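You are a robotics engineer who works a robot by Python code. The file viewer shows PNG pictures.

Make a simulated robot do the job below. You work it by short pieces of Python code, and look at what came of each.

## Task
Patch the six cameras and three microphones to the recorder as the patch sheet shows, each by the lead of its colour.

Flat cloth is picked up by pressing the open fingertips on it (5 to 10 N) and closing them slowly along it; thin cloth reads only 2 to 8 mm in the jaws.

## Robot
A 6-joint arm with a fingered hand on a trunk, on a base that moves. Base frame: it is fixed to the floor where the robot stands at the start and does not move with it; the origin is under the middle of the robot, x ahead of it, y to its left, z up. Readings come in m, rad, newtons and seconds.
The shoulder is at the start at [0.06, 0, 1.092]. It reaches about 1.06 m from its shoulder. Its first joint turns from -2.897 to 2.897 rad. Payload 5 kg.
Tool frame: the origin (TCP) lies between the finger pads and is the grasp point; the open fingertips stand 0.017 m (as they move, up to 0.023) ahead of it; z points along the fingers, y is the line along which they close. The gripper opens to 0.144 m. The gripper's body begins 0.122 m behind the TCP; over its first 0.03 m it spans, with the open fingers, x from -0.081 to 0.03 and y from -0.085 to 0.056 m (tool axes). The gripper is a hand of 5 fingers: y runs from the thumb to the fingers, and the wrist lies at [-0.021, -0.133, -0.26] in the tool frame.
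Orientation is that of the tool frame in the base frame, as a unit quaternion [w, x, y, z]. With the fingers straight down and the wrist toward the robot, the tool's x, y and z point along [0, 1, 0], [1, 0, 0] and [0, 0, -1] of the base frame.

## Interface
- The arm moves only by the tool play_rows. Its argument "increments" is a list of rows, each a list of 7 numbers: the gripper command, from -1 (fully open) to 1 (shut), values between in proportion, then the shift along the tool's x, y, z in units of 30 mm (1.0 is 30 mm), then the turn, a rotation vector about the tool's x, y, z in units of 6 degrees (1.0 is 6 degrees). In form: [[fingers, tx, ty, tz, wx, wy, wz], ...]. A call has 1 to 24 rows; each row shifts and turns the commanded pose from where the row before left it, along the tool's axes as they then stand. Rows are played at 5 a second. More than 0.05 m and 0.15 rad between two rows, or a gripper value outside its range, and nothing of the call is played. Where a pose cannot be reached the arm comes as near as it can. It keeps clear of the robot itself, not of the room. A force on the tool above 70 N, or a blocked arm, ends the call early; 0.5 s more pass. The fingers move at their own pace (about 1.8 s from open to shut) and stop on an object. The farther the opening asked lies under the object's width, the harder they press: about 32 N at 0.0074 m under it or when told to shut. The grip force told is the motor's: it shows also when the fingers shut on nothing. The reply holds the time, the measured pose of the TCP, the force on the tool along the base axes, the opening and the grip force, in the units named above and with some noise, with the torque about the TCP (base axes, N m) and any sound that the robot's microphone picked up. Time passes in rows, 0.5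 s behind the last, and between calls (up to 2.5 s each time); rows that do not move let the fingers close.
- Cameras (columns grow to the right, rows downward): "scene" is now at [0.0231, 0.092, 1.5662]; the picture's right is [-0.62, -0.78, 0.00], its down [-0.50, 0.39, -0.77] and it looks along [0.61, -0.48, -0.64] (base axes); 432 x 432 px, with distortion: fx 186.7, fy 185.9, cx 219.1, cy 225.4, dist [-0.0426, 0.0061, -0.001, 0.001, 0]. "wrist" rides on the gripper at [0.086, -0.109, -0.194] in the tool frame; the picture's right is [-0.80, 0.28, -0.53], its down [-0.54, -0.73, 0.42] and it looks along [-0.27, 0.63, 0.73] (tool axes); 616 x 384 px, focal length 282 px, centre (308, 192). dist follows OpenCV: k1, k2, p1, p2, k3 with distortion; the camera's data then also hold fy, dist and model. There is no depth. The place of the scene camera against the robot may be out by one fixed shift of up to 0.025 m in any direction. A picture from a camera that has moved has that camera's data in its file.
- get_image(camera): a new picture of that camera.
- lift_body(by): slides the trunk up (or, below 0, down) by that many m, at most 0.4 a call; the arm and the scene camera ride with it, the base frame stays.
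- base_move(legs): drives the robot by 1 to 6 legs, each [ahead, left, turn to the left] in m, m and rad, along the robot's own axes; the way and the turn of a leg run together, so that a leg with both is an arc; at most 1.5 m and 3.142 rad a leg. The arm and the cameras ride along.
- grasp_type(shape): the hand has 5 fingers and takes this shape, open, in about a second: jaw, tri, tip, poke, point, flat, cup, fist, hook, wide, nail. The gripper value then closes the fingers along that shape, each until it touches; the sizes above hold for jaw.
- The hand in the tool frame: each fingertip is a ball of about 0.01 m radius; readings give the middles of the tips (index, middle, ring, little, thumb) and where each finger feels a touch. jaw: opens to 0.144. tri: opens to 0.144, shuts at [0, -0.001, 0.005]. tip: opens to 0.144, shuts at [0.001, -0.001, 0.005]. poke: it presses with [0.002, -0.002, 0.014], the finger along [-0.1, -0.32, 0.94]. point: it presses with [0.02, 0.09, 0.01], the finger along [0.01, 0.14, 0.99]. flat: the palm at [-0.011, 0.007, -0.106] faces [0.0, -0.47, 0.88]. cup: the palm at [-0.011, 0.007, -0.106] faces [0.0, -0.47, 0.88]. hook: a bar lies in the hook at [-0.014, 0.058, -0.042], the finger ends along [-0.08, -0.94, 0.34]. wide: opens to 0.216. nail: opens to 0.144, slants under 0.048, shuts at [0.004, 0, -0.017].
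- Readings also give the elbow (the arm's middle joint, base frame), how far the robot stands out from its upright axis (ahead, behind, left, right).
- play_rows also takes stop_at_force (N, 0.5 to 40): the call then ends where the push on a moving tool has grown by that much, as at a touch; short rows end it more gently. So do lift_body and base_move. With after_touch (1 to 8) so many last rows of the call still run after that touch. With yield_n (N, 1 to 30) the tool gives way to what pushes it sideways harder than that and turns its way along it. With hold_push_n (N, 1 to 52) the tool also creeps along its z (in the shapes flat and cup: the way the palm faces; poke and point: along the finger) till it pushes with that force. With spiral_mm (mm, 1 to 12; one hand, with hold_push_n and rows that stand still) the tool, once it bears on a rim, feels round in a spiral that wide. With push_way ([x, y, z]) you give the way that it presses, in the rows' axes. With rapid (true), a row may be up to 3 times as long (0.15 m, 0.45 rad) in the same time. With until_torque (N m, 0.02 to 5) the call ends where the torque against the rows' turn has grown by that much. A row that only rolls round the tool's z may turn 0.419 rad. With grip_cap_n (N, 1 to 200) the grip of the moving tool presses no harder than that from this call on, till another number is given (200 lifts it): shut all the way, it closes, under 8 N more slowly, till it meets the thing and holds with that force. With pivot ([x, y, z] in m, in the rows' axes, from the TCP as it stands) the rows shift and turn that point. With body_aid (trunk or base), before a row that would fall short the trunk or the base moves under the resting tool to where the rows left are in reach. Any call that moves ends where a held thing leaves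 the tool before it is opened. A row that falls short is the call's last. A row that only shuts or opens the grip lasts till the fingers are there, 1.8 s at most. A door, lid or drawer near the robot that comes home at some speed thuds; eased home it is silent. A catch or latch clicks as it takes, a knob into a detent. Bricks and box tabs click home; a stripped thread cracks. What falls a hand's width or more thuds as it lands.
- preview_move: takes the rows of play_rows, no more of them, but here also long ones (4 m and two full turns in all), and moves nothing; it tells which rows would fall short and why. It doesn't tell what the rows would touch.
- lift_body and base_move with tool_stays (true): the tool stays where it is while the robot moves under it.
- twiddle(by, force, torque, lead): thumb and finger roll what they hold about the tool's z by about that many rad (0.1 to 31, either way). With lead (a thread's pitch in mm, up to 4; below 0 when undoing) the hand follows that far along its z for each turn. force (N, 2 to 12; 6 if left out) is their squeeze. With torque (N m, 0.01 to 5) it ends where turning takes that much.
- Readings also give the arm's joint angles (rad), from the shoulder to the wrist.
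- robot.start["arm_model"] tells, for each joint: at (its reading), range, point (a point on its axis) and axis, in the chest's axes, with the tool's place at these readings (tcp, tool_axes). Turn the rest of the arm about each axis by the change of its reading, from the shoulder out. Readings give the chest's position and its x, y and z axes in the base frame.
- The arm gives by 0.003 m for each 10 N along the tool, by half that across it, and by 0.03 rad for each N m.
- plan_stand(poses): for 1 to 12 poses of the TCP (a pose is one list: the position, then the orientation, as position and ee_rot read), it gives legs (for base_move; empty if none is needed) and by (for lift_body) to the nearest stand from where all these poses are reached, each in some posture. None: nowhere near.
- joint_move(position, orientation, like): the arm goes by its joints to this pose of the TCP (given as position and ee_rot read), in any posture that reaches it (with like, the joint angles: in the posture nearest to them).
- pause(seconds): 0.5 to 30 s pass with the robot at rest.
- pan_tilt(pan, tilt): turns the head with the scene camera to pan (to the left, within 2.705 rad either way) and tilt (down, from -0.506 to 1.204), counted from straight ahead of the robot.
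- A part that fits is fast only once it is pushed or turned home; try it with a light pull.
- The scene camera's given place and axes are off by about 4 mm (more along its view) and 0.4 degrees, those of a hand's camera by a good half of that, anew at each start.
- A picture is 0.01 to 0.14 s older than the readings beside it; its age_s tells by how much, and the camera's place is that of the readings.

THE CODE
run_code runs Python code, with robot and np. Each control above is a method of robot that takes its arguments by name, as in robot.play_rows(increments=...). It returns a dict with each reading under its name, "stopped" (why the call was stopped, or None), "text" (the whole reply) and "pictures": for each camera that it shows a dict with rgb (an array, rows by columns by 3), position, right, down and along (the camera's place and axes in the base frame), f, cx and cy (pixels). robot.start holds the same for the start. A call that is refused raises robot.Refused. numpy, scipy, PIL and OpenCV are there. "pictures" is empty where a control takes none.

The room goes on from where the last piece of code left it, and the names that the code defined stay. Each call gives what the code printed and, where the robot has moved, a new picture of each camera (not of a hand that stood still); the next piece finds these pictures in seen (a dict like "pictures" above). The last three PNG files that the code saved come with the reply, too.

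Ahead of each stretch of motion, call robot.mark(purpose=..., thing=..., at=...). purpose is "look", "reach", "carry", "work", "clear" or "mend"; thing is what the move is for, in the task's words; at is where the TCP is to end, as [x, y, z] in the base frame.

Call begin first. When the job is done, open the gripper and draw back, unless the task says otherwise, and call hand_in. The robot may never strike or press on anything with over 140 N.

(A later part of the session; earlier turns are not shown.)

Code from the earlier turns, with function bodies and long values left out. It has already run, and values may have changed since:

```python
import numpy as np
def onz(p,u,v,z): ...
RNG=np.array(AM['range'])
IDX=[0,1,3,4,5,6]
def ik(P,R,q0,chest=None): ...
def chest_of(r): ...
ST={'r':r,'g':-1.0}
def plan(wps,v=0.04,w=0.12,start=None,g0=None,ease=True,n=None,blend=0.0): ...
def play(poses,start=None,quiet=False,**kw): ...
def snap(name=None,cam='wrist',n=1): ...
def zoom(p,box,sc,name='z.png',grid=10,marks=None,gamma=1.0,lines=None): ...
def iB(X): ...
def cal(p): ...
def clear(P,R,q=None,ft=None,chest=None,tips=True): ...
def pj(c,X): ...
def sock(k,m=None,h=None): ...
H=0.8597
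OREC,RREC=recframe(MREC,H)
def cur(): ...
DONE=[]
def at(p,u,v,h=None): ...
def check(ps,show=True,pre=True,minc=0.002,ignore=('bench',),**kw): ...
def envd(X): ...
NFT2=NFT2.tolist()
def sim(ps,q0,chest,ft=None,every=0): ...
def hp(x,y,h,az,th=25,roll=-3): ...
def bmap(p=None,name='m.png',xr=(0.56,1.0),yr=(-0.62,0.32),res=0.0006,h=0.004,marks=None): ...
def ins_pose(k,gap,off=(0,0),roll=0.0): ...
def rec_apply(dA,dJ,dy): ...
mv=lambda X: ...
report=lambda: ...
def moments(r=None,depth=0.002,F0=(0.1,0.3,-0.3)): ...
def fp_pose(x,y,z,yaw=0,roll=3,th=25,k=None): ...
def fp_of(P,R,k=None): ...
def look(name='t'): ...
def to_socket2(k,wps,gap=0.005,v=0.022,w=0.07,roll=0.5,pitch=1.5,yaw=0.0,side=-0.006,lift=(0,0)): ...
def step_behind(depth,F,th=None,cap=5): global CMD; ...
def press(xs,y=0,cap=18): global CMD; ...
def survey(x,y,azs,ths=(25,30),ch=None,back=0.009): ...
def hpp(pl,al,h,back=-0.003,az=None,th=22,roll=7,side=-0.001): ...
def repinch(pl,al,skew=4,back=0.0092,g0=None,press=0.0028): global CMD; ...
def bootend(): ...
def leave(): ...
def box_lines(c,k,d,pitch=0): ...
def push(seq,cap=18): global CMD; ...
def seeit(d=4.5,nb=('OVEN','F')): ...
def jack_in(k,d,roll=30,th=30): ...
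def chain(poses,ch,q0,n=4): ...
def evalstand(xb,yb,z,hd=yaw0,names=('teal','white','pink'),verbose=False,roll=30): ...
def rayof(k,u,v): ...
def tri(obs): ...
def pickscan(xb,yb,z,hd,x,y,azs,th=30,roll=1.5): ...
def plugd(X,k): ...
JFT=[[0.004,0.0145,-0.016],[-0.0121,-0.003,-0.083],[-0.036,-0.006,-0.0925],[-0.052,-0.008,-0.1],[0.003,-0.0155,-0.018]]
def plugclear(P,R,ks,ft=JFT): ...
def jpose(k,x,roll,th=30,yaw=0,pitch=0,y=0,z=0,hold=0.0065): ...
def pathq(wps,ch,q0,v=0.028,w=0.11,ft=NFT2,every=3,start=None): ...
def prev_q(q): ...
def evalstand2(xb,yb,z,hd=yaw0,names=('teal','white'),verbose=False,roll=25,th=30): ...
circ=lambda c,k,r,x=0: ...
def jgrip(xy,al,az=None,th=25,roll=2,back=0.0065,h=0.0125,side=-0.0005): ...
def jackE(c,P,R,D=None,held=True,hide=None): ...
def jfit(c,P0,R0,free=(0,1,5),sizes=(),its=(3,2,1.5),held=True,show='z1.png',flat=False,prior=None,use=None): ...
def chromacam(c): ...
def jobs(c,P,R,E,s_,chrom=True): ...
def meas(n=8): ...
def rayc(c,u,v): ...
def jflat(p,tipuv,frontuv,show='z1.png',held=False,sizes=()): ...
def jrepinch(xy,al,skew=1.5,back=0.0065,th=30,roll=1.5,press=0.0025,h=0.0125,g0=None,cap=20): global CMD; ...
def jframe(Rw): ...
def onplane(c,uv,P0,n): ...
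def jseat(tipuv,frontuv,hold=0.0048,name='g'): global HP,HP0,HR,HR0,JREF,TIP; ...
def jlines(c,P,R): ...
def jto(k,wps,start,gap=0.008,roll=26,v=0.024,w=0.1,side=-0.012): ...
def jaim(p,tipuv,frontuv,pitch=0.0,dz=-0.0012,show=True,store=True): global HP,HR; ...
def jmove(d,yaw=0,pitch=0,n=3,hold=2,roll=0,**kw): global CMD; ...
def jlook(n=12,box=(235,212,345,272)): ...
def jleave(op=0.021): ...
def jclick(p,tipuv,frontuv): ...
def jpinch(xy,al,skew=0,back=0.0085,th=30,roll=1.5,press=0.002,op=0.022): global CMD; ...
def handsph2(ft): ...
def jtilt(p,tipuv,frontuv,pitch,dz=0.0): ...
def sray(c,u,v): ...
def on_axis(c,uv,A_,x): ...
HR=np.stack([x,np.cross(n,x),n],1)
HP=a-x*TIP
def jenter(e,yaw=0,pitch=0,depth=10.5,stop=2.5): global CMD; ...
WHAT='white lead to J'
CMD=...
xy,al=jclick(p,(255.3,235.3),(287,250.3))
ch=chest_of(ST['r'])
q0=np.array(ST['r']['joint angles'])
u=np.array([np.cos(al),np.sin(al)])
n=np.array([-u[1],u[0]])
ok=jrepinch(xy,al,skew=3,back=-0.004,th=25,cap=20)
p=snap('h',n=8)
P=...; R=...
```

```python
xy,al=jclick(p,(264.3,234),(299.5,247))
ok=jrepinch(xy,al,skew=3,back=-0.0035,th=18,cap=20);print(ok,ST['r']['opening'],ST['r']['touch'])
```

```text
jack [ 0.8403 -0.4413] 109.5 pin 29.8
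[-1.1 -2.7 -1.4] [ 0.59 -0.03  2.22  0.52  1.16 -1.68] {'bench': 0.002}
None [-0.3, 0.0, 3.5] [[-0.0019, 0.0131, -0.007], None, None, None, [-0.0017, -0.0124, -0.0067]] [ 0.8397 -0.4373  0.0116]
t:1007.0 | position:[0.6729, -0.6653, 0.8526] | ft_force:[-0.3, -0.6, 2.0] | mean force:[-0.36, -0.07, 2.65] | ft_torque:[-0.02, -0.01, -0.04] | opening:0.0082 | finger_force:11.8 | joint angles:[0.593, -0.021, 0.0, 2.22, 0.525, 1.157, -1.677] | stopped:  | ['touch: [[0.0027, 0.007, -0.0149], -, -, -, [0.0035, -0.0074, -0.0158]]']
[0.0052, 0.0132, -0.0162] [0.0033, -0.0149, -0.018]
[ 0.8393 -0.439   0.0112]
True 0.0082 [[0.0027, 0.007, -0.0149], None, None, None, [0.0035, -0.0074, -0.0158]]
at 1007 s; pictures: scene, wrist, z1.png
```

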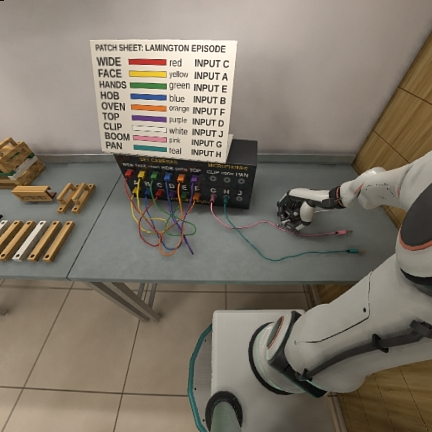

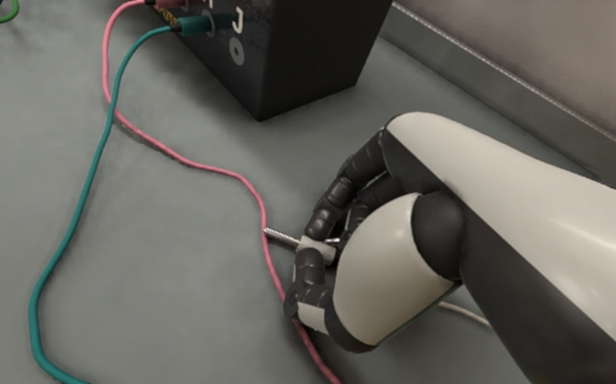

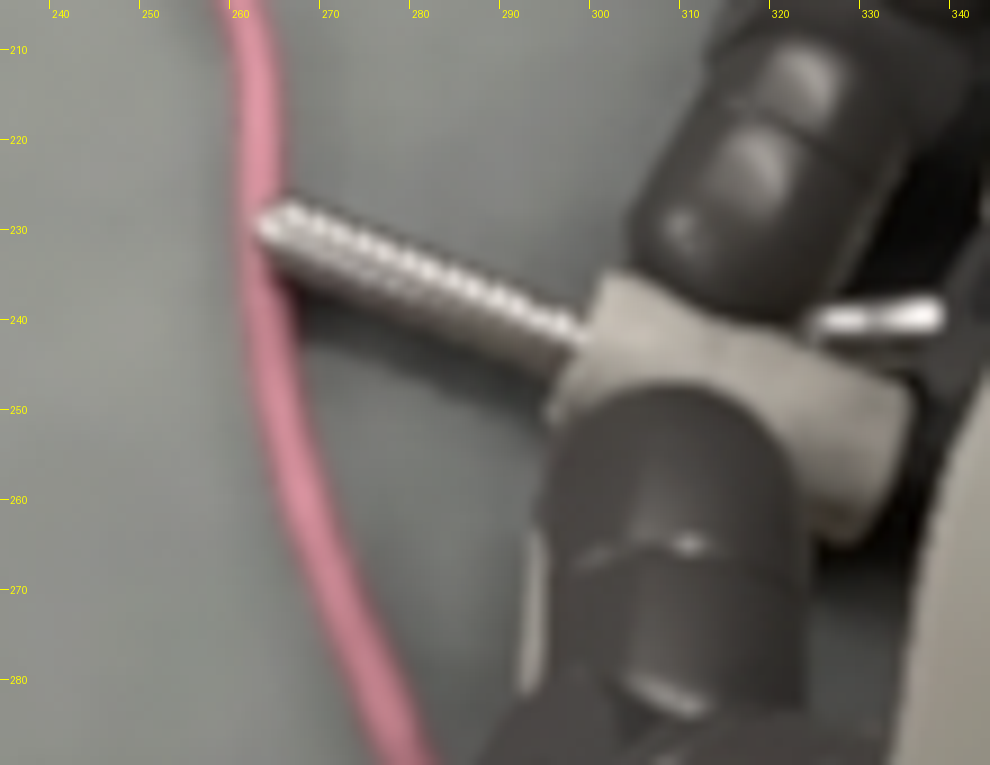

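```python
jseat((263,229.8),(298.5,243.3),hold=0.0047)
HP=HP-HR[:,0]*0.0007;HP0=HP.copy()
print(fp_of(*CMD))
print(np.round(ST['r']['joint angles'],2))
Pi,Ri=ins_pose('J',0.006,roll=24);q,e=ik(Pi,Ri,ST['r']['joint angles'],ch);print(np.round(q[IDX],2),e,fp_of(Pi,Ri))
print(np.round(RNG[IDX],2))
```

```text
held [-3.9  1.2 -4.7] 2.1 pin 29.5
(array([ -47.5, -174.9,  -44.5]), array([120.8,   1.5,  18. ]))
[ 0.59 -0.02  0.    2.22  0.52  1.16 -1.68]
[-0.38 -0.19  2.17 -0.71  1.29  2.08] 2.0769200441435642e-11 (array([-45. ,  -3.2,   3.7]), array([-1.7, 25.5, 17.4]))
[[-2.86  2.86]
 [-1.47  2.06]
 [ 0.03  2.57]
 [-2.86  2.86]
 [-2.86  2.86]
 [-3.    3.  ]]
at 1007 s; pictures: z1.png
```

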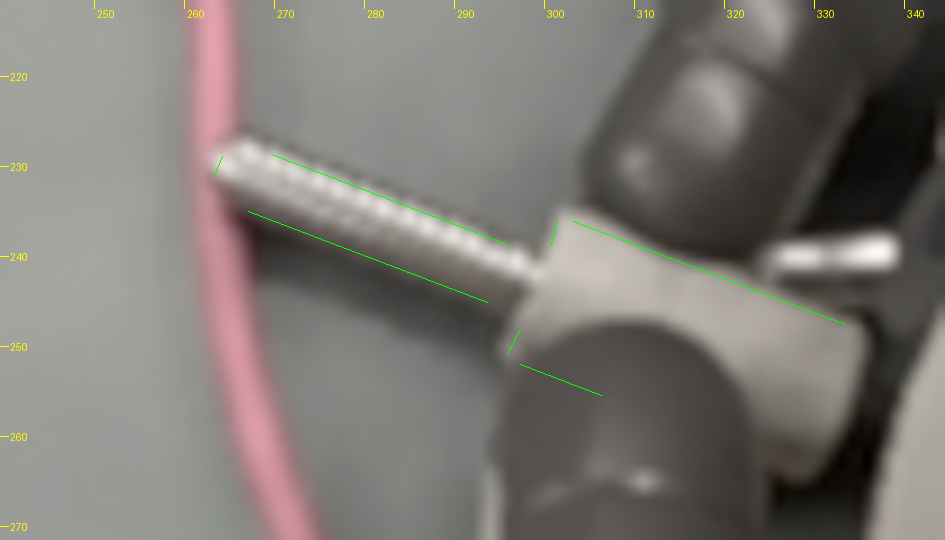

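```python
wps=[hp(0.835,-0.428,0.04,108,17,2),hp(0.822,-0.39,0.075,75,14,10),hp(0.82,-0.335,0.08,32,13,19)]
ps=jto('J',wps,CMD,gap=0.006,roll=24)
ps=[(CMD[0]+[0,0,0.002],CMD[1],1),(CMD[0]+[0,0,0.006],CMD[1],1)]+jto('J',wps,(CMD[0]+[0,0,0.006],CMD[1]),gap=0.006,roll=24)
N=len(ps);ps=[(P+RREC[:,1]*0.0025*min(1,i/(N-8)),R,g) for i,(P,R,g) in enumerate(ps)]
q=sim(ps,ST['r']['joint angles'],ch,ft=JFT,every=3)
print([plugclear(P,R,['H'])['H'] for P,R,g in ps[-14:]])
print(check(ps,ft=JFT))
```

```text
29 rows err 0.0 dq 0.23 margin [2.27 1.   0.2  2.14 1.57 0.91] end [-0.38 -0.18  2.17 -0.72  1.29  2.09] {'bench': (0.001, 0), 'rec': (0.034, 28)}
[[ 0.59 -0.02  2.22  0.52  1.16 -1.68]
 [ 0.58 -0.08  2.23  0.51  1.15 -1.61]
 [ 0.49 -0.27  2.31  0.42  1.   -1.14]
 [ 0.34 -0.41  2.35  0.16  0.89 -0.49]
 [ 0.17 -0.46  2.36 -0.15  0.89  0.14]
 [ 0.01 -0.46  2.35 -0.42  1.    0.69]
 [-0.14 -0.42  2.31 -0.59  1.14  1.14]
 [-0.27 -0.35  2.28 -0.68  1.21  1.58]
 [-0.37 -0.25  2.22 -0.72  1.28  1.97]
 [-0.38 -0.19  2.17 -0.72  1.29  2.09]]
[(122, 114), (114, 105), (104, 95), (91, 83), (79, 71), (66, 60), (54, 49), (43, 39), (33, 31), (25, 25), (22, 22), (19, 20), (18, 20), (18, 20)]
29 rows; ikerr 0.0 max dq 0.23 end q [-0.38 -0.18  2.17 -0.72  1.29  2.09] {'bench': (0.001, 0), 'rec': (0.034, 28), 'sheet': (0.042, 27)}
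True
at 1007 s; pictures: scene, wrist
```

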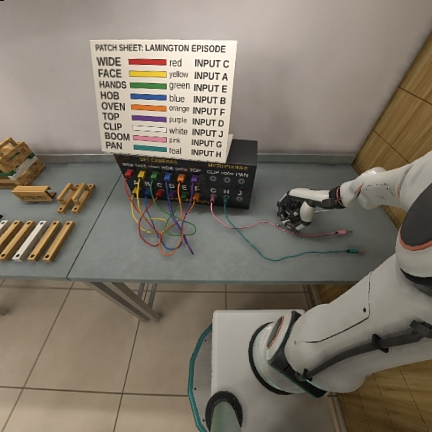

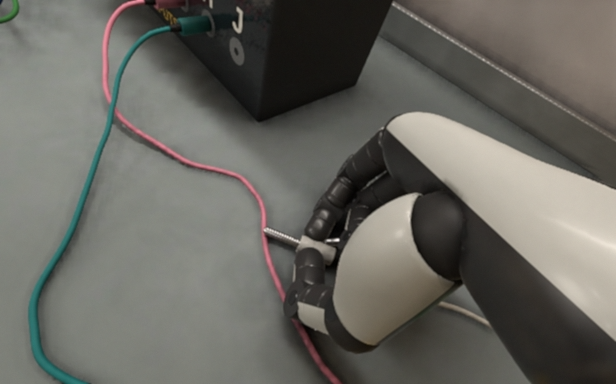

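```python
wps=[hp(0.836,-0.428,0.04,108,17,2),hp(0.833,-0.39,0.075,75,13,10),hp(0.83,-0.335,0.08,32,12,19)]
ps=[(CMD[0]+[0,0,0.002],CMD[1],1),(CMD[0]+[0,0,0.006],CMD[1],1)]+jto('J',wps,(CMD[0]+[0,0,0.006],CMD[1]),gap=0.006,roll=24)
N=len(ps);ps=[(P+RREC[:,1]*0.0025*min(1,i/(N-8)),R,g) for i,(P,R,g) in enumerate(ps)]
q=sim(ps,ST['r']['joint angles'],ch,ft=JFT)
robot.mark(purpose='carry',thing=WHAT,at=ps[-1][0].tolist())
r=play(ps,start=CMD,grip_cap_n=20);CMD=ps[-1][:2]
p=jlook()
```

```text
29 rows err 0.0 dq 0.24 margin [2.27 1.04 0.23 2.14 1.57 0.91] end [-0.38 -0.18  2.17 -0.72  1.29  2.09] {'bench': (0.001, 0), 'rec': (0.034, 28)}
t:1014.2 | position:[0.7572, -0.5075, 0.9016] | ft_force:[-0.9, -1.1, 0.2] | ft_torque:[-0.01, 0.0, -0.01] | opening:0.0058 | finger_force:9.0 | joint angles:[-0.372, -0.18, 0.0, 2.164, -0.707, 1.281, 2.079] | stopped:  | ['touch: [[0.0038, 0.005, -0.0136], -, -, -, [0.0025, -0.0071, -0.0154]]']
FP [-43.1  -4.3   3.3] tip if no slip [-4.2 -1.  -0.6]
at 1014 s; pictures: scene, wrist, z1.png
```

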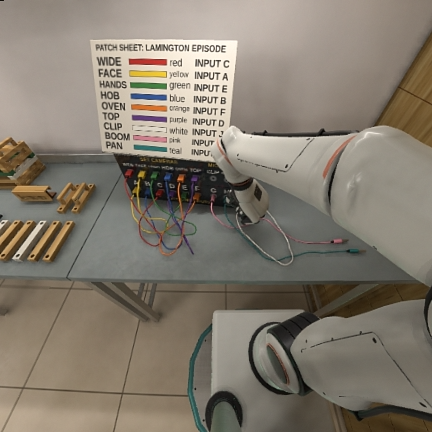

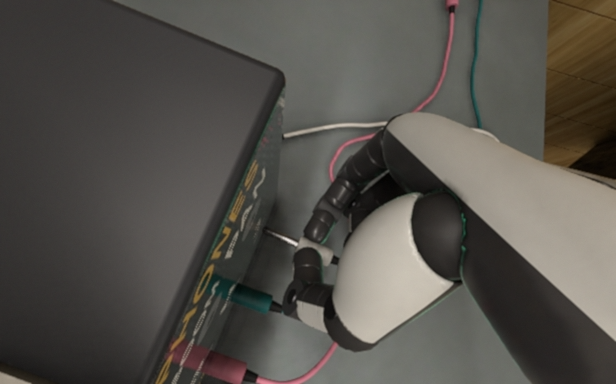

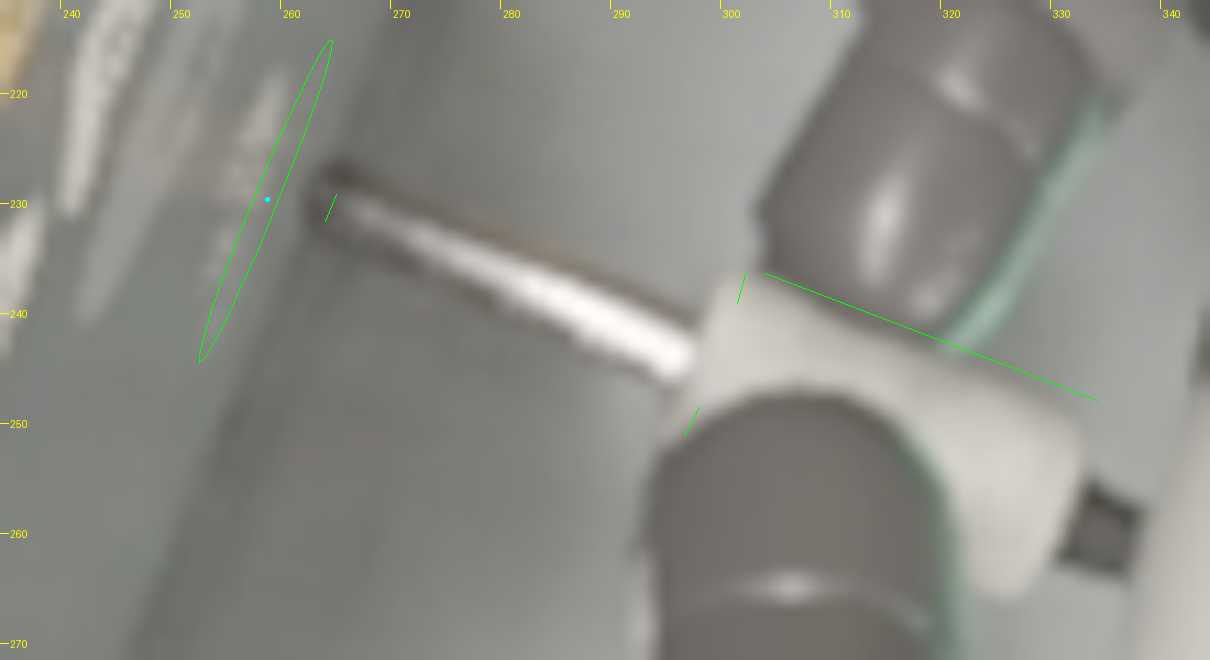

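```python
for t in (0,5,9): jaim(p,(262.2,229.5),(297.8,244.7),pitch=t,show=False,store=False)
e,a=jaim(p,(262.2,229.5),(297.8,244.7),pitch=2.5)
```

```text
tilt 0: tip [-2.3 -1.1 -1.9] yaw -2.1 up -1.3 pin 30.2 | by reading [-2.1  1.5 -1.6] in hand [ 2.   1.3 -1.2] -2.5
tilt 5: tip [-2.5 -0.9  2.1] yaw -1.9 up 4.3 pin 29.9 | by reading [-2.3  1.6  2.4] in hand [ 1.8  1.2 -1.4] -0.0
tilt 9: tip [-2.7 -0.7  5.3] yaw -1.7 up 8.8 pin 29.9 | by reading [-2.5  1.8  5.6] in hand [ 2.   1.1 -1.6] 2.0
tilt 2.5: tip [-2.4 -1.   0.1] yaw -2.0 up 1.5 pin 30.0 | by reading [-2.2  1.6  0.4] in hand [ 1.8  1.3 -1.3] -1.3
at 1014 s; pictures: z1.png
```

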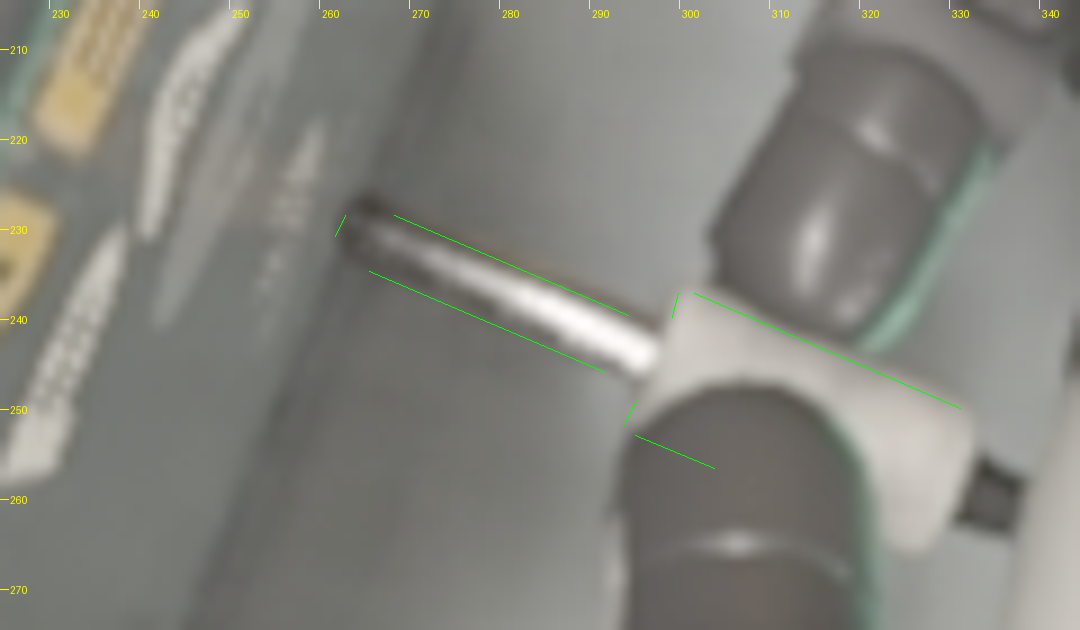

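```python
e,a=jaim(p,(262.2,229.5),(297.8,244.7),pitch=3.3,show=False)
p=jenter(e*1000,yaw=2,pitch=2.3,depth=10.5,stop=2.5)
```

```text
tilt 3.3: tip [-2.4 -0.9  0.7] yaw -2.0 up 2.4 pin 30.0 | by reading [-2.2  1.6  1. ] in hand [ 1.8  1.2 -1.4] -0.9
F [-0.   1.2  0.3] 0.0054 11.7 [[0.004, 0.0054, -0.0134], None, None, None, [0.0043, -0.0064, -0.0145]] stopped in row 10: the force on the tool changed by as much as was asked; the commanded pose now lies on the row's line, as far along as the tool got
FP [-29.2  -4.3   5.2] tip if no slip [11.2  0.3  1.2]
at 1017 s; pictures: scene, wrist, z1.png
```

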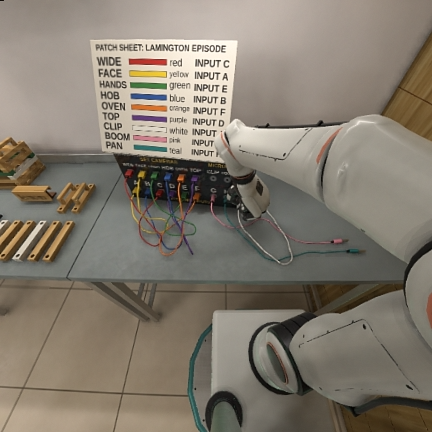

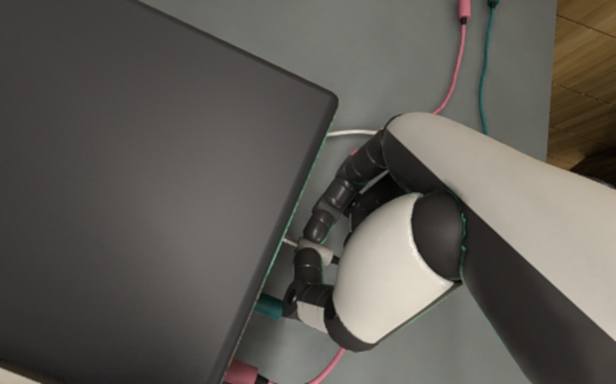

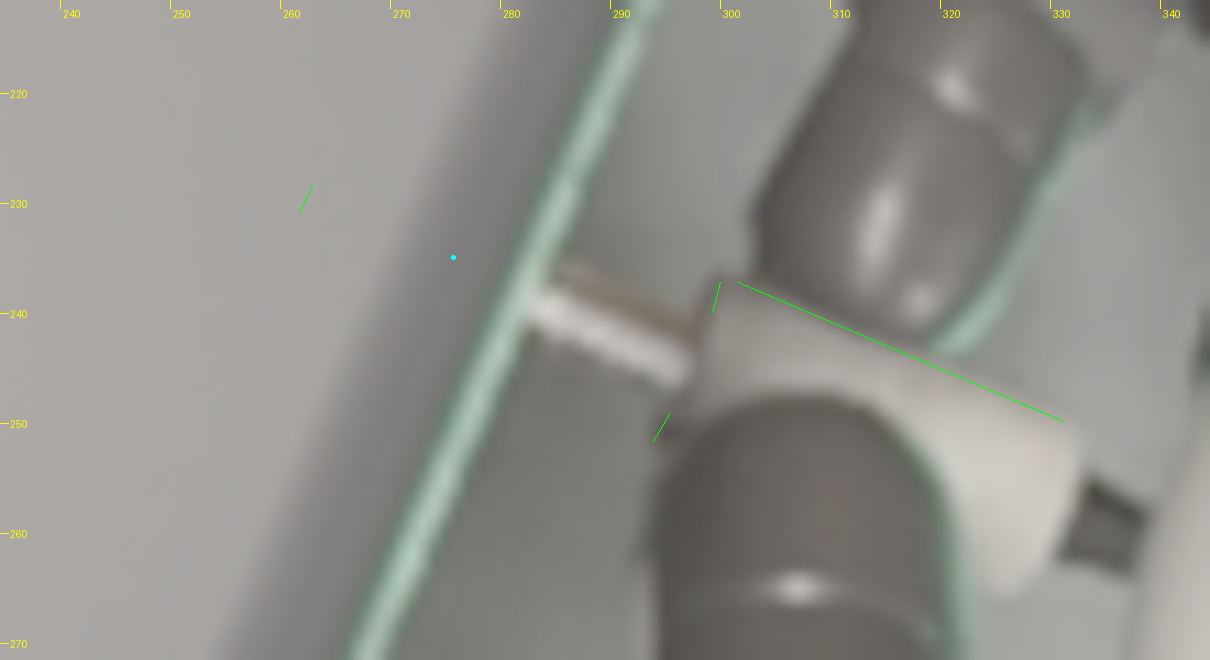

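```python
r=jmove((14,0,-0.8),n=6,stop_at_force=16);CMD=meas() if r['stopped'] else CMD
moments(depth=0.01);p=jlook()
```

```text
F [-10.9   0.1   2.9] 0.0063 20.1 [[0.0038, 0.0054, -0.0126], None, None, None, [0.0017, -0.0067, -0.015]] [] 
   moments at the slot [-0.021  0.055 -0.029]
Traceback (most recent call last):
  File "code158", line 54, in label_pnp
    starts=sorted(starts,key=cost)[:3];o=min((minimize(cost,s0,method='BFGS',options=dict(gtol=1e-2,eps=1e-3)) for s0 in starts),key=lambda o:o.fun);x=o.x
           ~~~~~~^^^^^^^^^^^^^^^^^
  File "code158", line 52, in <lambda>
    cost=lambda x:0.5*((x[:3]/sp)**2).sum()+0.5*((x[3:]/sr)**2).sum()+0.5*(wt*np.log(1.03-np.clip(cors(x),0,1)**2)).sum()
                                                                                                  ~~~~^^^
  File "code158", line 49, in cors
    d=pj(adj(c0,x[:3]*1e-3,x[3:]*1e-3,True),X)-U
      ~~^^^^^^^^^^^^^^^^^^^^^^^^^^^^^^^^^^^^^^
  File "code36", line 6, in pj
    Xc=np.atleast_2d(X)-c['position'];z=Xc@c['along']
       ~~~~~~~~~~~~~~~~^~~~~~~~~~~~~~
ValueError: operands could not be broadcast together with shapes (1,0) (3,)
at 1019 s; pictures: scene, wrist
```

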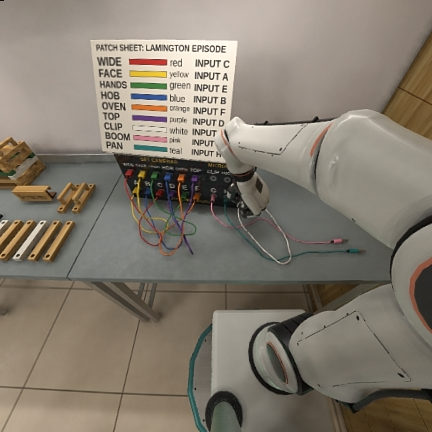

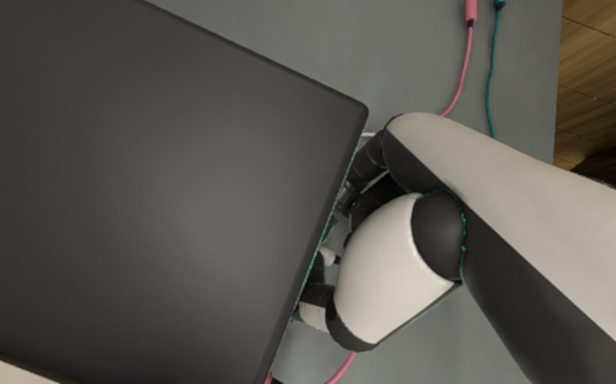

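```python
p=snap('aim',n=8);zoom(p,(285,212,365,282),11,'z1.png',gamma=0.5)
P,R=meas();print(fp_of(P,R),fp_of(*CMD),ST['r']['fingertips'][0],ST['r']['fingertips'][4])
print('cam h',p['position'][2]-H,np.round(RREC.T@(p['position']-sock('J'))*1000))
S=handsph2(ST['r']['fingertips']);X=P+S[:,:3]@R.T;d=envd(X)['rec']-S[:,3]
for i in np.argsort(d)[:8]: print(np.round(S[i],3),round(d[i]*1000,1))
ps_=snap('s',cam='scene',n=8);zoom(ps_,(205,165,275,225),14,'z2.png',gamma=0.6)
```

```text
(array([-22. ,  -1.2,   5.1]), array([-1.2, 25.6, 14.7])) (array([-16.8,  -2.9,   4.6]), array([-1.1, 25.6, 14.6])) [0.005, 0.0117, -0.0164] [0.0038, -0.0135, -0.0178]
cam h 0.28060000000000007 [ 14.  12. 226.]
[ 0.005  0.012 -0.016  0.01 ] 10.2
[ 0.004 -0.014 -0.018  0.011] 10.2
[ 0.005  0.031 -0.02   0.01 ] 11.1
[ 0.003 -0.028 -0.028  0.012] 11.5
[ 0.002 -0.034 -0.024  0.012] 11.7
[ 0.006  0.026 -0.028  0.011] 12.2
[ 0.003 -0.044 -0.038  0.014] 12.8
[ 0.003 -0.044 -0.038  0.014] 12.8
at 1019 s; pictures: z1.png, z2.png
```

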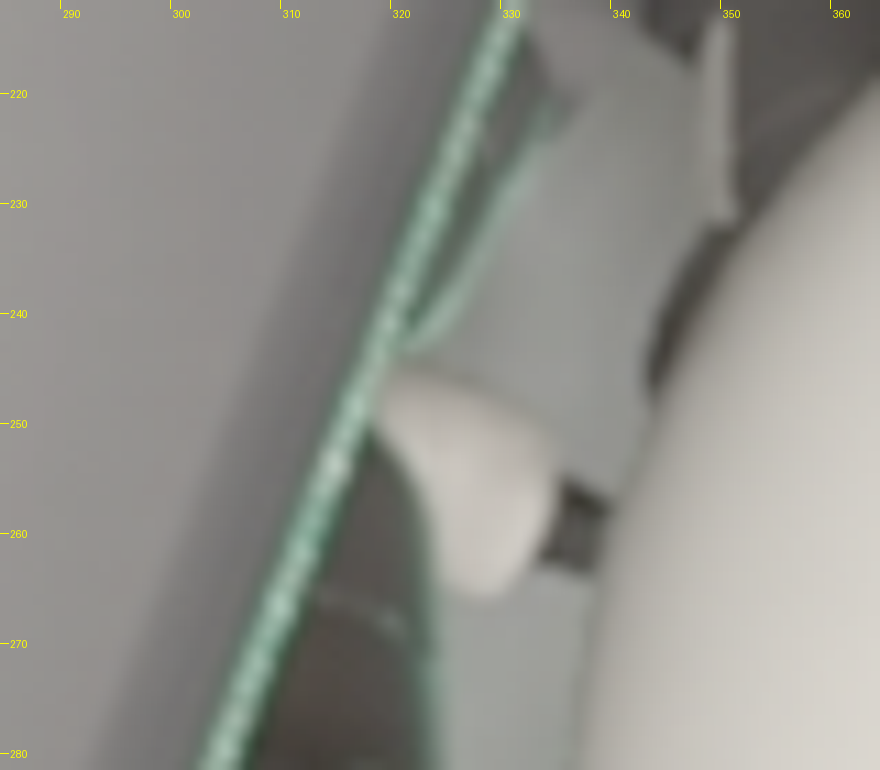

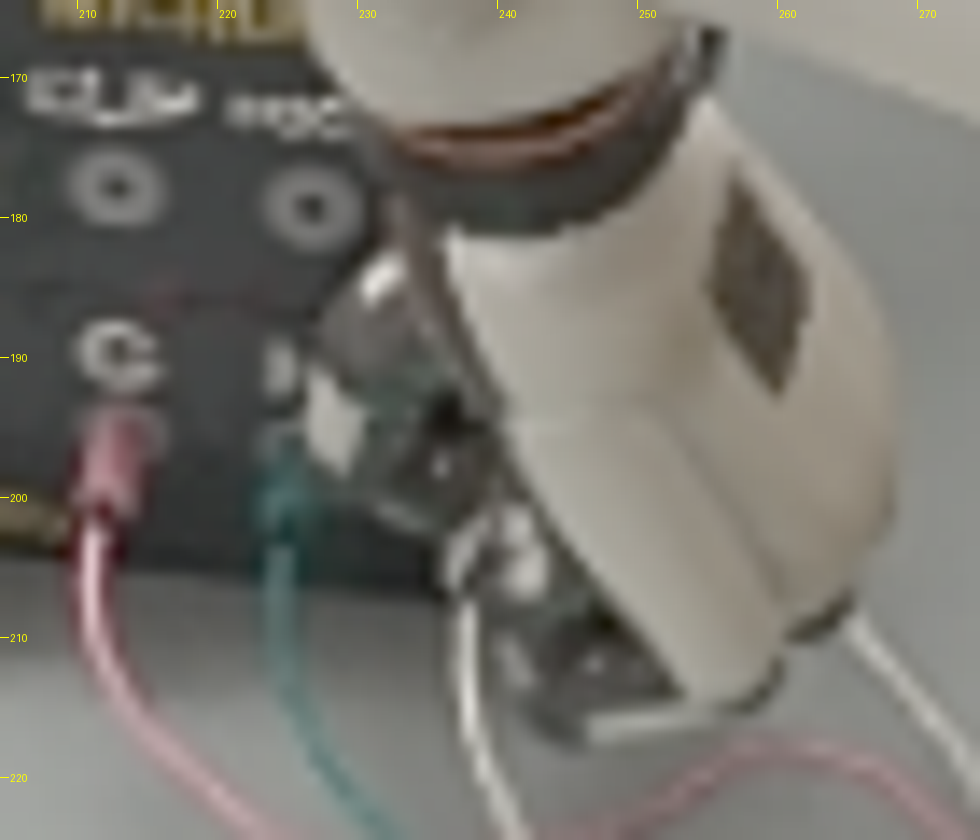

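```python
C0=CMD
r=jmove((13,0,-0.3),n=6,stop_at_force=5);print(fp_of(*meas()),fp_of(*CMD));print(r['text'][-400:])
p=snap('aim',n=8);zoom(p,(285,212,365,282),11,'z1.png',gamma=0.5)
```

```text
F [-1.8  2.1  4.3] 0.0061 20.1 [[0.0031, 0.005, -0.0133], None, None, None, [0.0029, -0.0055, -0.0141]] [] stopped in row 4: the force on the tool changed by as much as was asked; the commanded pose now lies on the row's line, as far along as the tool got
(array([-16.6,  -1.9,   4.3]), array([-1. , 25.6, 14.7])) (array([-16.6,  -1.9,   4.3]), array([-1. , 25.6, 14.7]))
ading: [0.2539, -0.4617, -0.297]
stands out: [0.571, 0.319, 0.319, 0.319]
chest position: [0.2541, -0.4615, 0.9531]
chest axes: [[0.9573, -0.289, -0.0001], [0.289, 0.9573, -0.0007], [0.0003, 0.0007, 1.0]]
head pan, tilt: [0.002, 0.901]
stops so far: 1
stopped in row 4: the force on the tool changed by as much as was asked; the commanded pose now lies on the row's line, as far along as the tool got
at 1020 s; pictures: scene, wrist, z1.png
```

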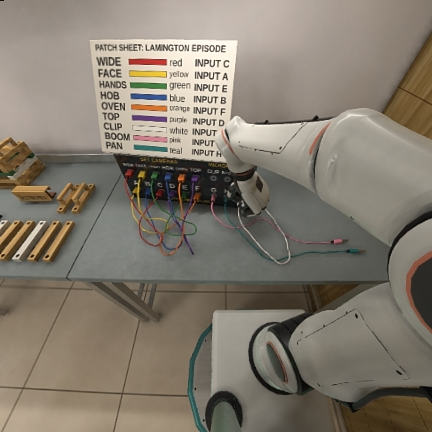

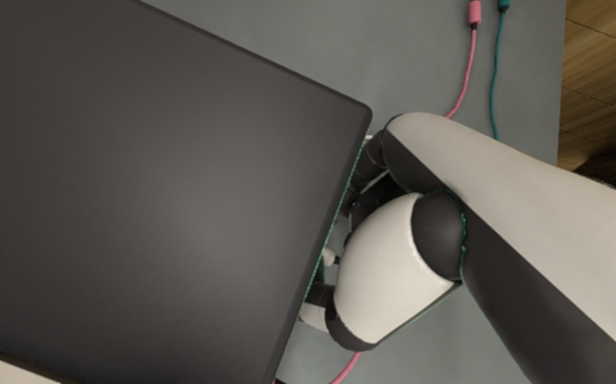

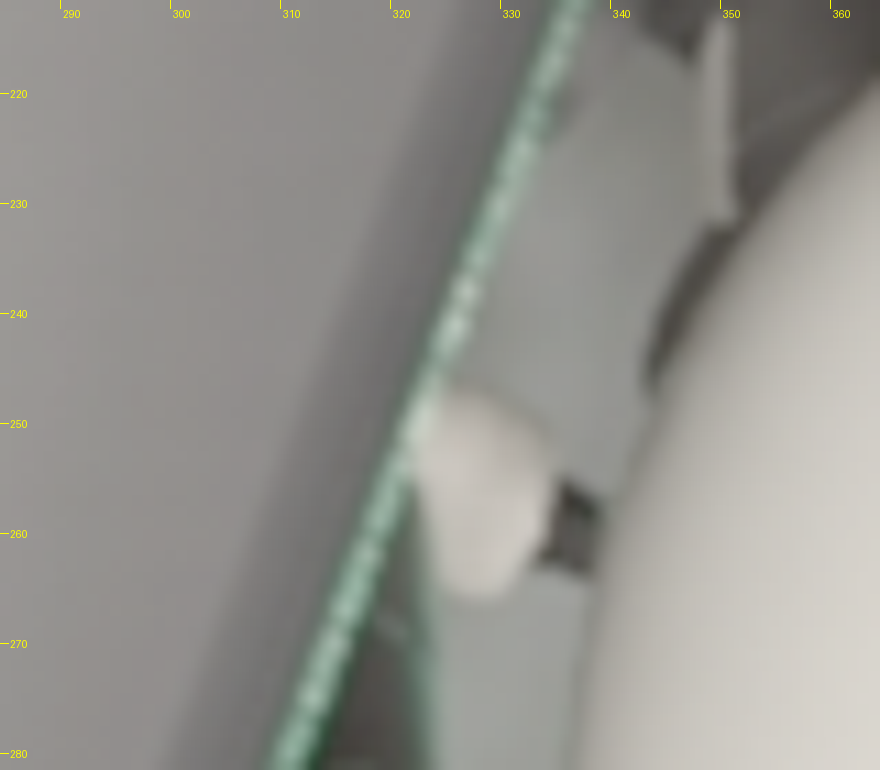

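```python
p=snap('aim2',n=8)
zoom(p,(335,85,395,145),14,'z1.png',gamma=0.6)
ps2=snap('s2',cam='scene',n=8);zoom(ps2,(205,165,275,225),14,'z2.png',gamma=0.6)
print(r['ft_force'],r['ft_torque']);moments(depth=0.01)
```

```text
[-0.7, 2.7, 4.3] [-0.05, -0.01, 0.02]
   moments at the slot [ 0.004  0.102 -0.014]
at 1020 s; pictures: z1.png, z2.png
```

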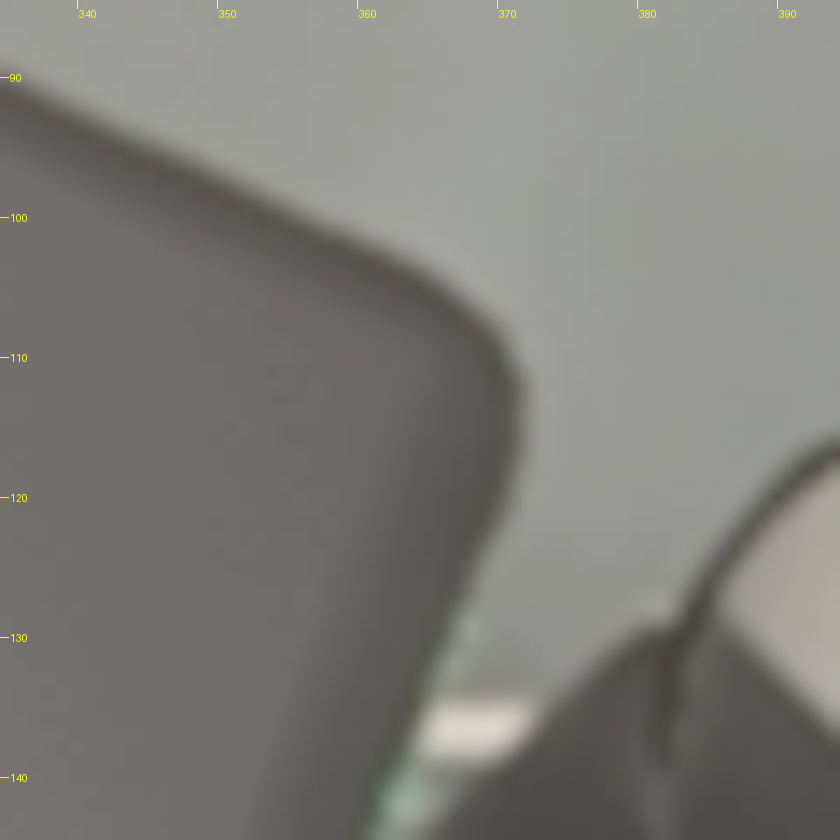

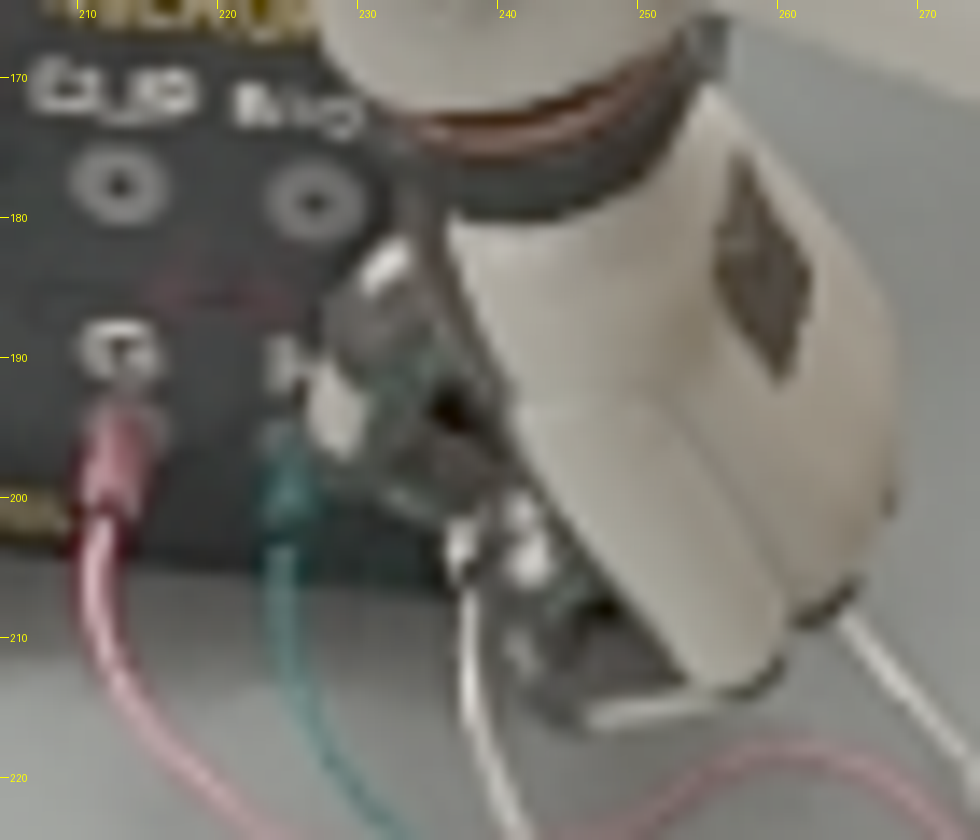

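```python
def edge_x(p,vs=(150,200,250,300,350)):
    c=cal(p);a=p['rgb'].astype(float);out=[]
    for v in vs:
        g=a[v-1:v+2,:,1].mean(0)-a[v-1:v+2,:,0].mean(0)
        # predicted edge
        E=np.array([sock('J')+RREC@np.array([0,y,0.198-0.0545]) for y in np.linspace(-0.06,0.08,15)]);U=pj(c,E);u0=np.interp(v,U[:,1],U[:,0])
        lo=int(u0-25);w=np.clip(g[lo:lo+50]-np.median(g[lo:lo+50]),0,None)**2;i=w.argmax();u_=lo+np.average(np.arange(i-2,i+3),weights=w[i-2:i+3]) if 2<=i<47 else np.nan
        X=onz(c,u_,v,H+0.198);out.append((v,round(u_,1),np.round(RREC.T@(X-sock('J'))*1000,1)[:2].tolist()))
    return out
for o in edge_x(p,(170,230,250,290,330,370)):print(o)
for nm,uv in dict(corner=(371.7,113),side1=(340,93),side2=(200,26)).items():
    print(nm,np.round(RREC.T@(onz(cal(p),*uv,H+0.196)-sock('J'))*1000,1))
```

```text
(170, np.float64(352.3), [3.4, -16.9])
(230, np.float64(329.8), [3.2, 2.3])
(250, np.float64(321.7), [3.3, 8.3])
(290, np.float64(307.7), [3.0, 19.5])
(330, np.float64(297.0), [1.8, 29.8])
(370, np.float64(306.2), [-4.1, 37.8])
corner [  3.7 -38.2 141.5]
side1 [ 15.7 -39.9 141.5]
side2 [ 63.5 -40.3 141.5]
at 1020 s; pictures: none, as the robot has not moved
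```

```python
def jstate():
    p=snap('aim',n=8);o=edge_x(p,(200,230,250,280));xe=np.nanmean([q[2][0] for q in o]);f=fp_of(*meas())[0]
    print('edge',round(xe,1),'FP',f,'FP-edge',round(f[0]-xe,1));zoom(p,(295,222,365,282),11,'z1.png',gamma=0.5);return p
r=jmove((9,0.5,0.9),n=5,hold=3,stop_at_force=17);moments(depth=0.01);p=jstate()
```

```text
F [-11.2   0.1   3.1] 0.0065 19.5 [[0.0031, 0.005, -0.013], None, None, None, [0.0022, -0.0062, -0.0143]] [] 
   moments at the slot [-0.017  0.038 -0.018]
edge 3.4 FP [-11.4  -2.1   5.8] FP-edge -14.8
at 1022 s; pictures: scene, wrist, z1.png
```

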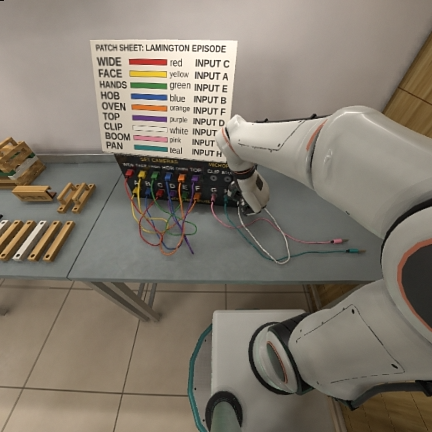

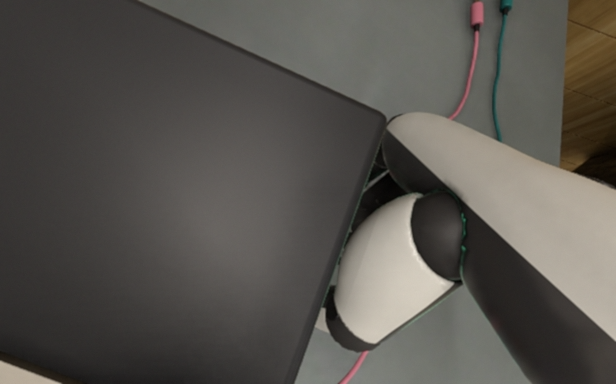

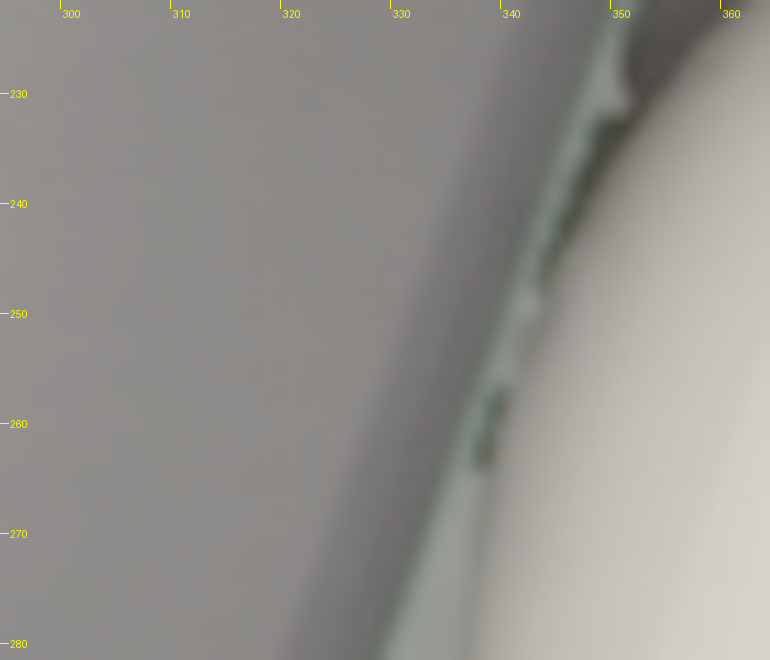

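```python
r=jmove((6,0,0.1),n=4,hold=3,stop_at_force=7);moments(depth=0.01);p=jstate()
```

```text
F [-12.2  -1.5   2.6] 0.0065 20.1 [[0.0032, 0.0058, -0.0128], None, None, None, [0.0026, -0.0064, -0.0138]] ['heard: snap'] 
   moments at the slot [ 0.005 -0.017  0.034]
edge 3.0 FP [-6.8 -0.7  5.4] FP-edge -9.8
at 1023 s; pictures: scene, wrist, z1.png
```

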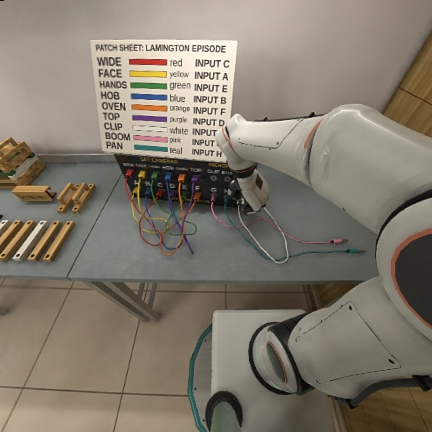

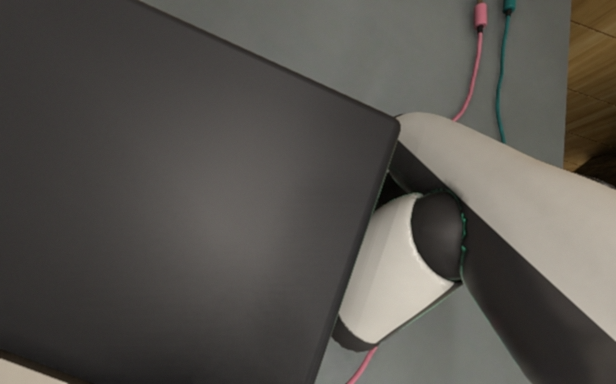

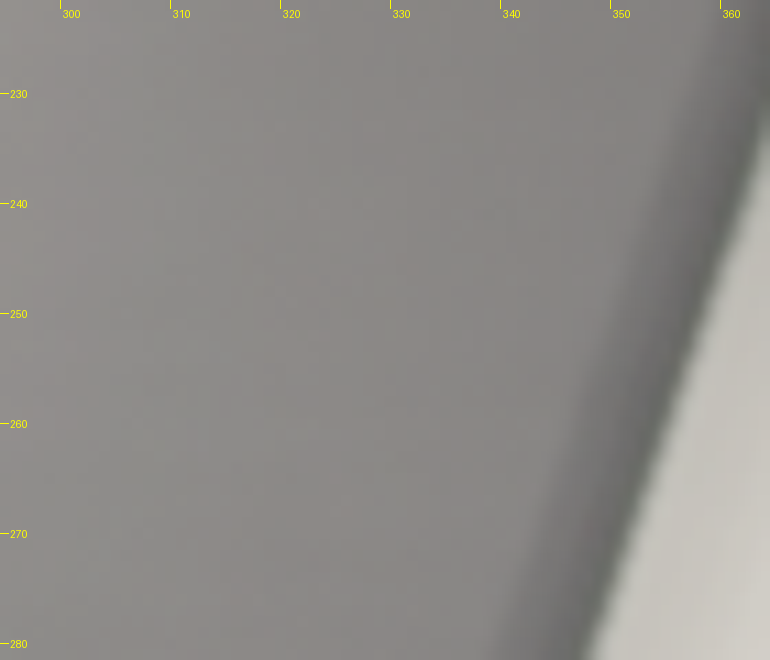

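```python
DONE.append('J');rec_apply(-0.5,3.0,1.5)
P,R=CMD;CMD0=CMD;ax=RREC[:,0]
pre=[(P-ax*0.002,R,1),(P-ax*0.004,R,1)];CMD=pre[-1][:2]
lv=jleave();g=lv[-1][2]
ps=pre+lv+plan([(*hp(0.855,-0.30,0.11,-5,18,20),g),(*hp(0.865,-0.37,0.125,0,22,8),g)],v=0.022,w=0.09,start=lv[-1][:2],g0=g,blend=1.0)
q=sim(ps[2:],ST['r']['joint angles'],chest_of(ST['r']),ft=NFT2)
print([plugclear(P_,R_,['H'],ft=NFT2)['H'] for P_,R_,g_ in ps[3:10]])
robot.mark(purpose='clear',thing=WHAT,at=ps[-1][0].tolist())
r=play(ps,start=CMD0);CMD=ps[-1][:2]
pS=bmap(xr=(0.62,1.15),yr=(-0.75,-0.05))
```

```text
moved {'A': [-0.6, 1.4, 0.0], 'J': [2.9, 1.4, 0.0]}
recorder since start: left end [50.3  9.4] right end -3.3 yaw -6.44
12 rows err 0.0 dq 0.06 margin [2.52 1.14 0.37 1.81 1.42 1.04] end [-0.29 -0.32  2.19 -1.05  1.41  1.85] {'bench': (0.038, 0), 'rec': (-0.0, 0), 'sheet': (0.013, 0)}
[(16, 30), (22, 32), (32, 38), (39, 45), (54, 58), (70, 73), (82, 85)]
t:1026.5 | position:[0.7204, -0.6085, 0.9669] | ft_force:[-0.5, -0.1, -0.1] | ft_torque:[-0.03, -0.01, -0.03] | opening:0.0218 | finger_force:0.1 | joint angles:[-0.288, -0.33, 0.0, 2.197, -1.045, 1.403, 1.843] | stopped:  | []
at 1026 s; pictures: scene, wrist, m.png
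```

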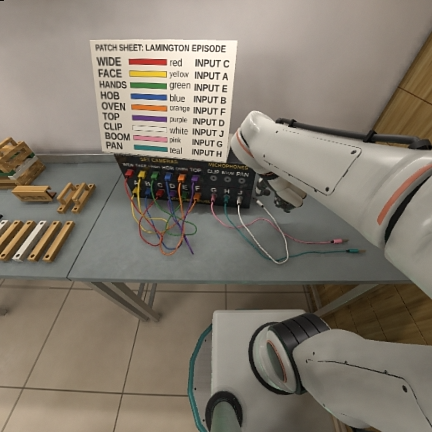

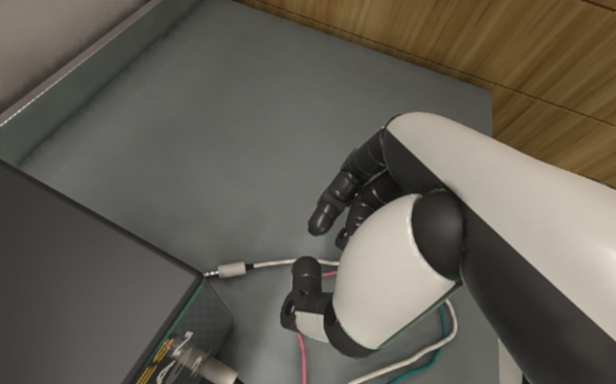

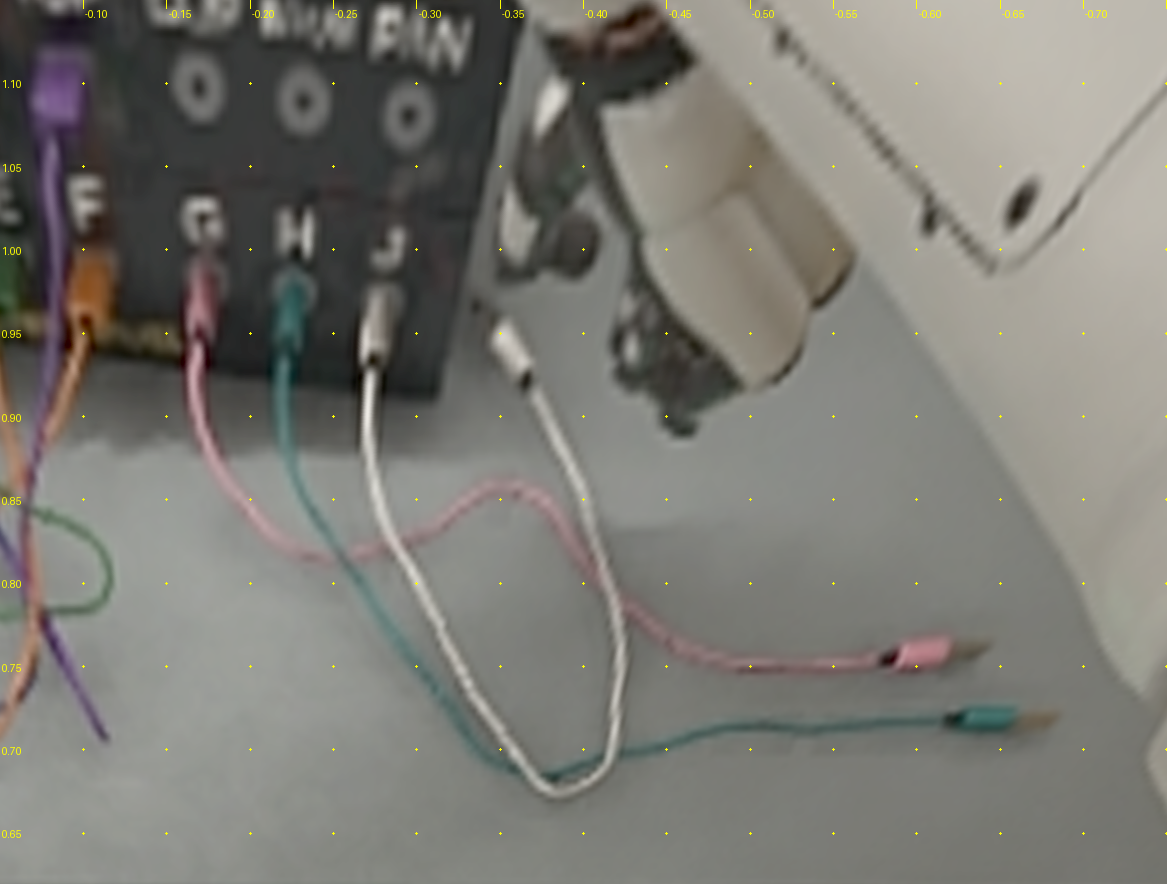

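```python
p=snap('h',n=8);zoom(p,(190,245,290,300),11,'z1.png',gamma=0.7)
print(np.round(iB(sock('J')),4))
```

```text
[ 0.9148 -0.2705  0.9142]
at 1026 s; pictures: z1.png
```

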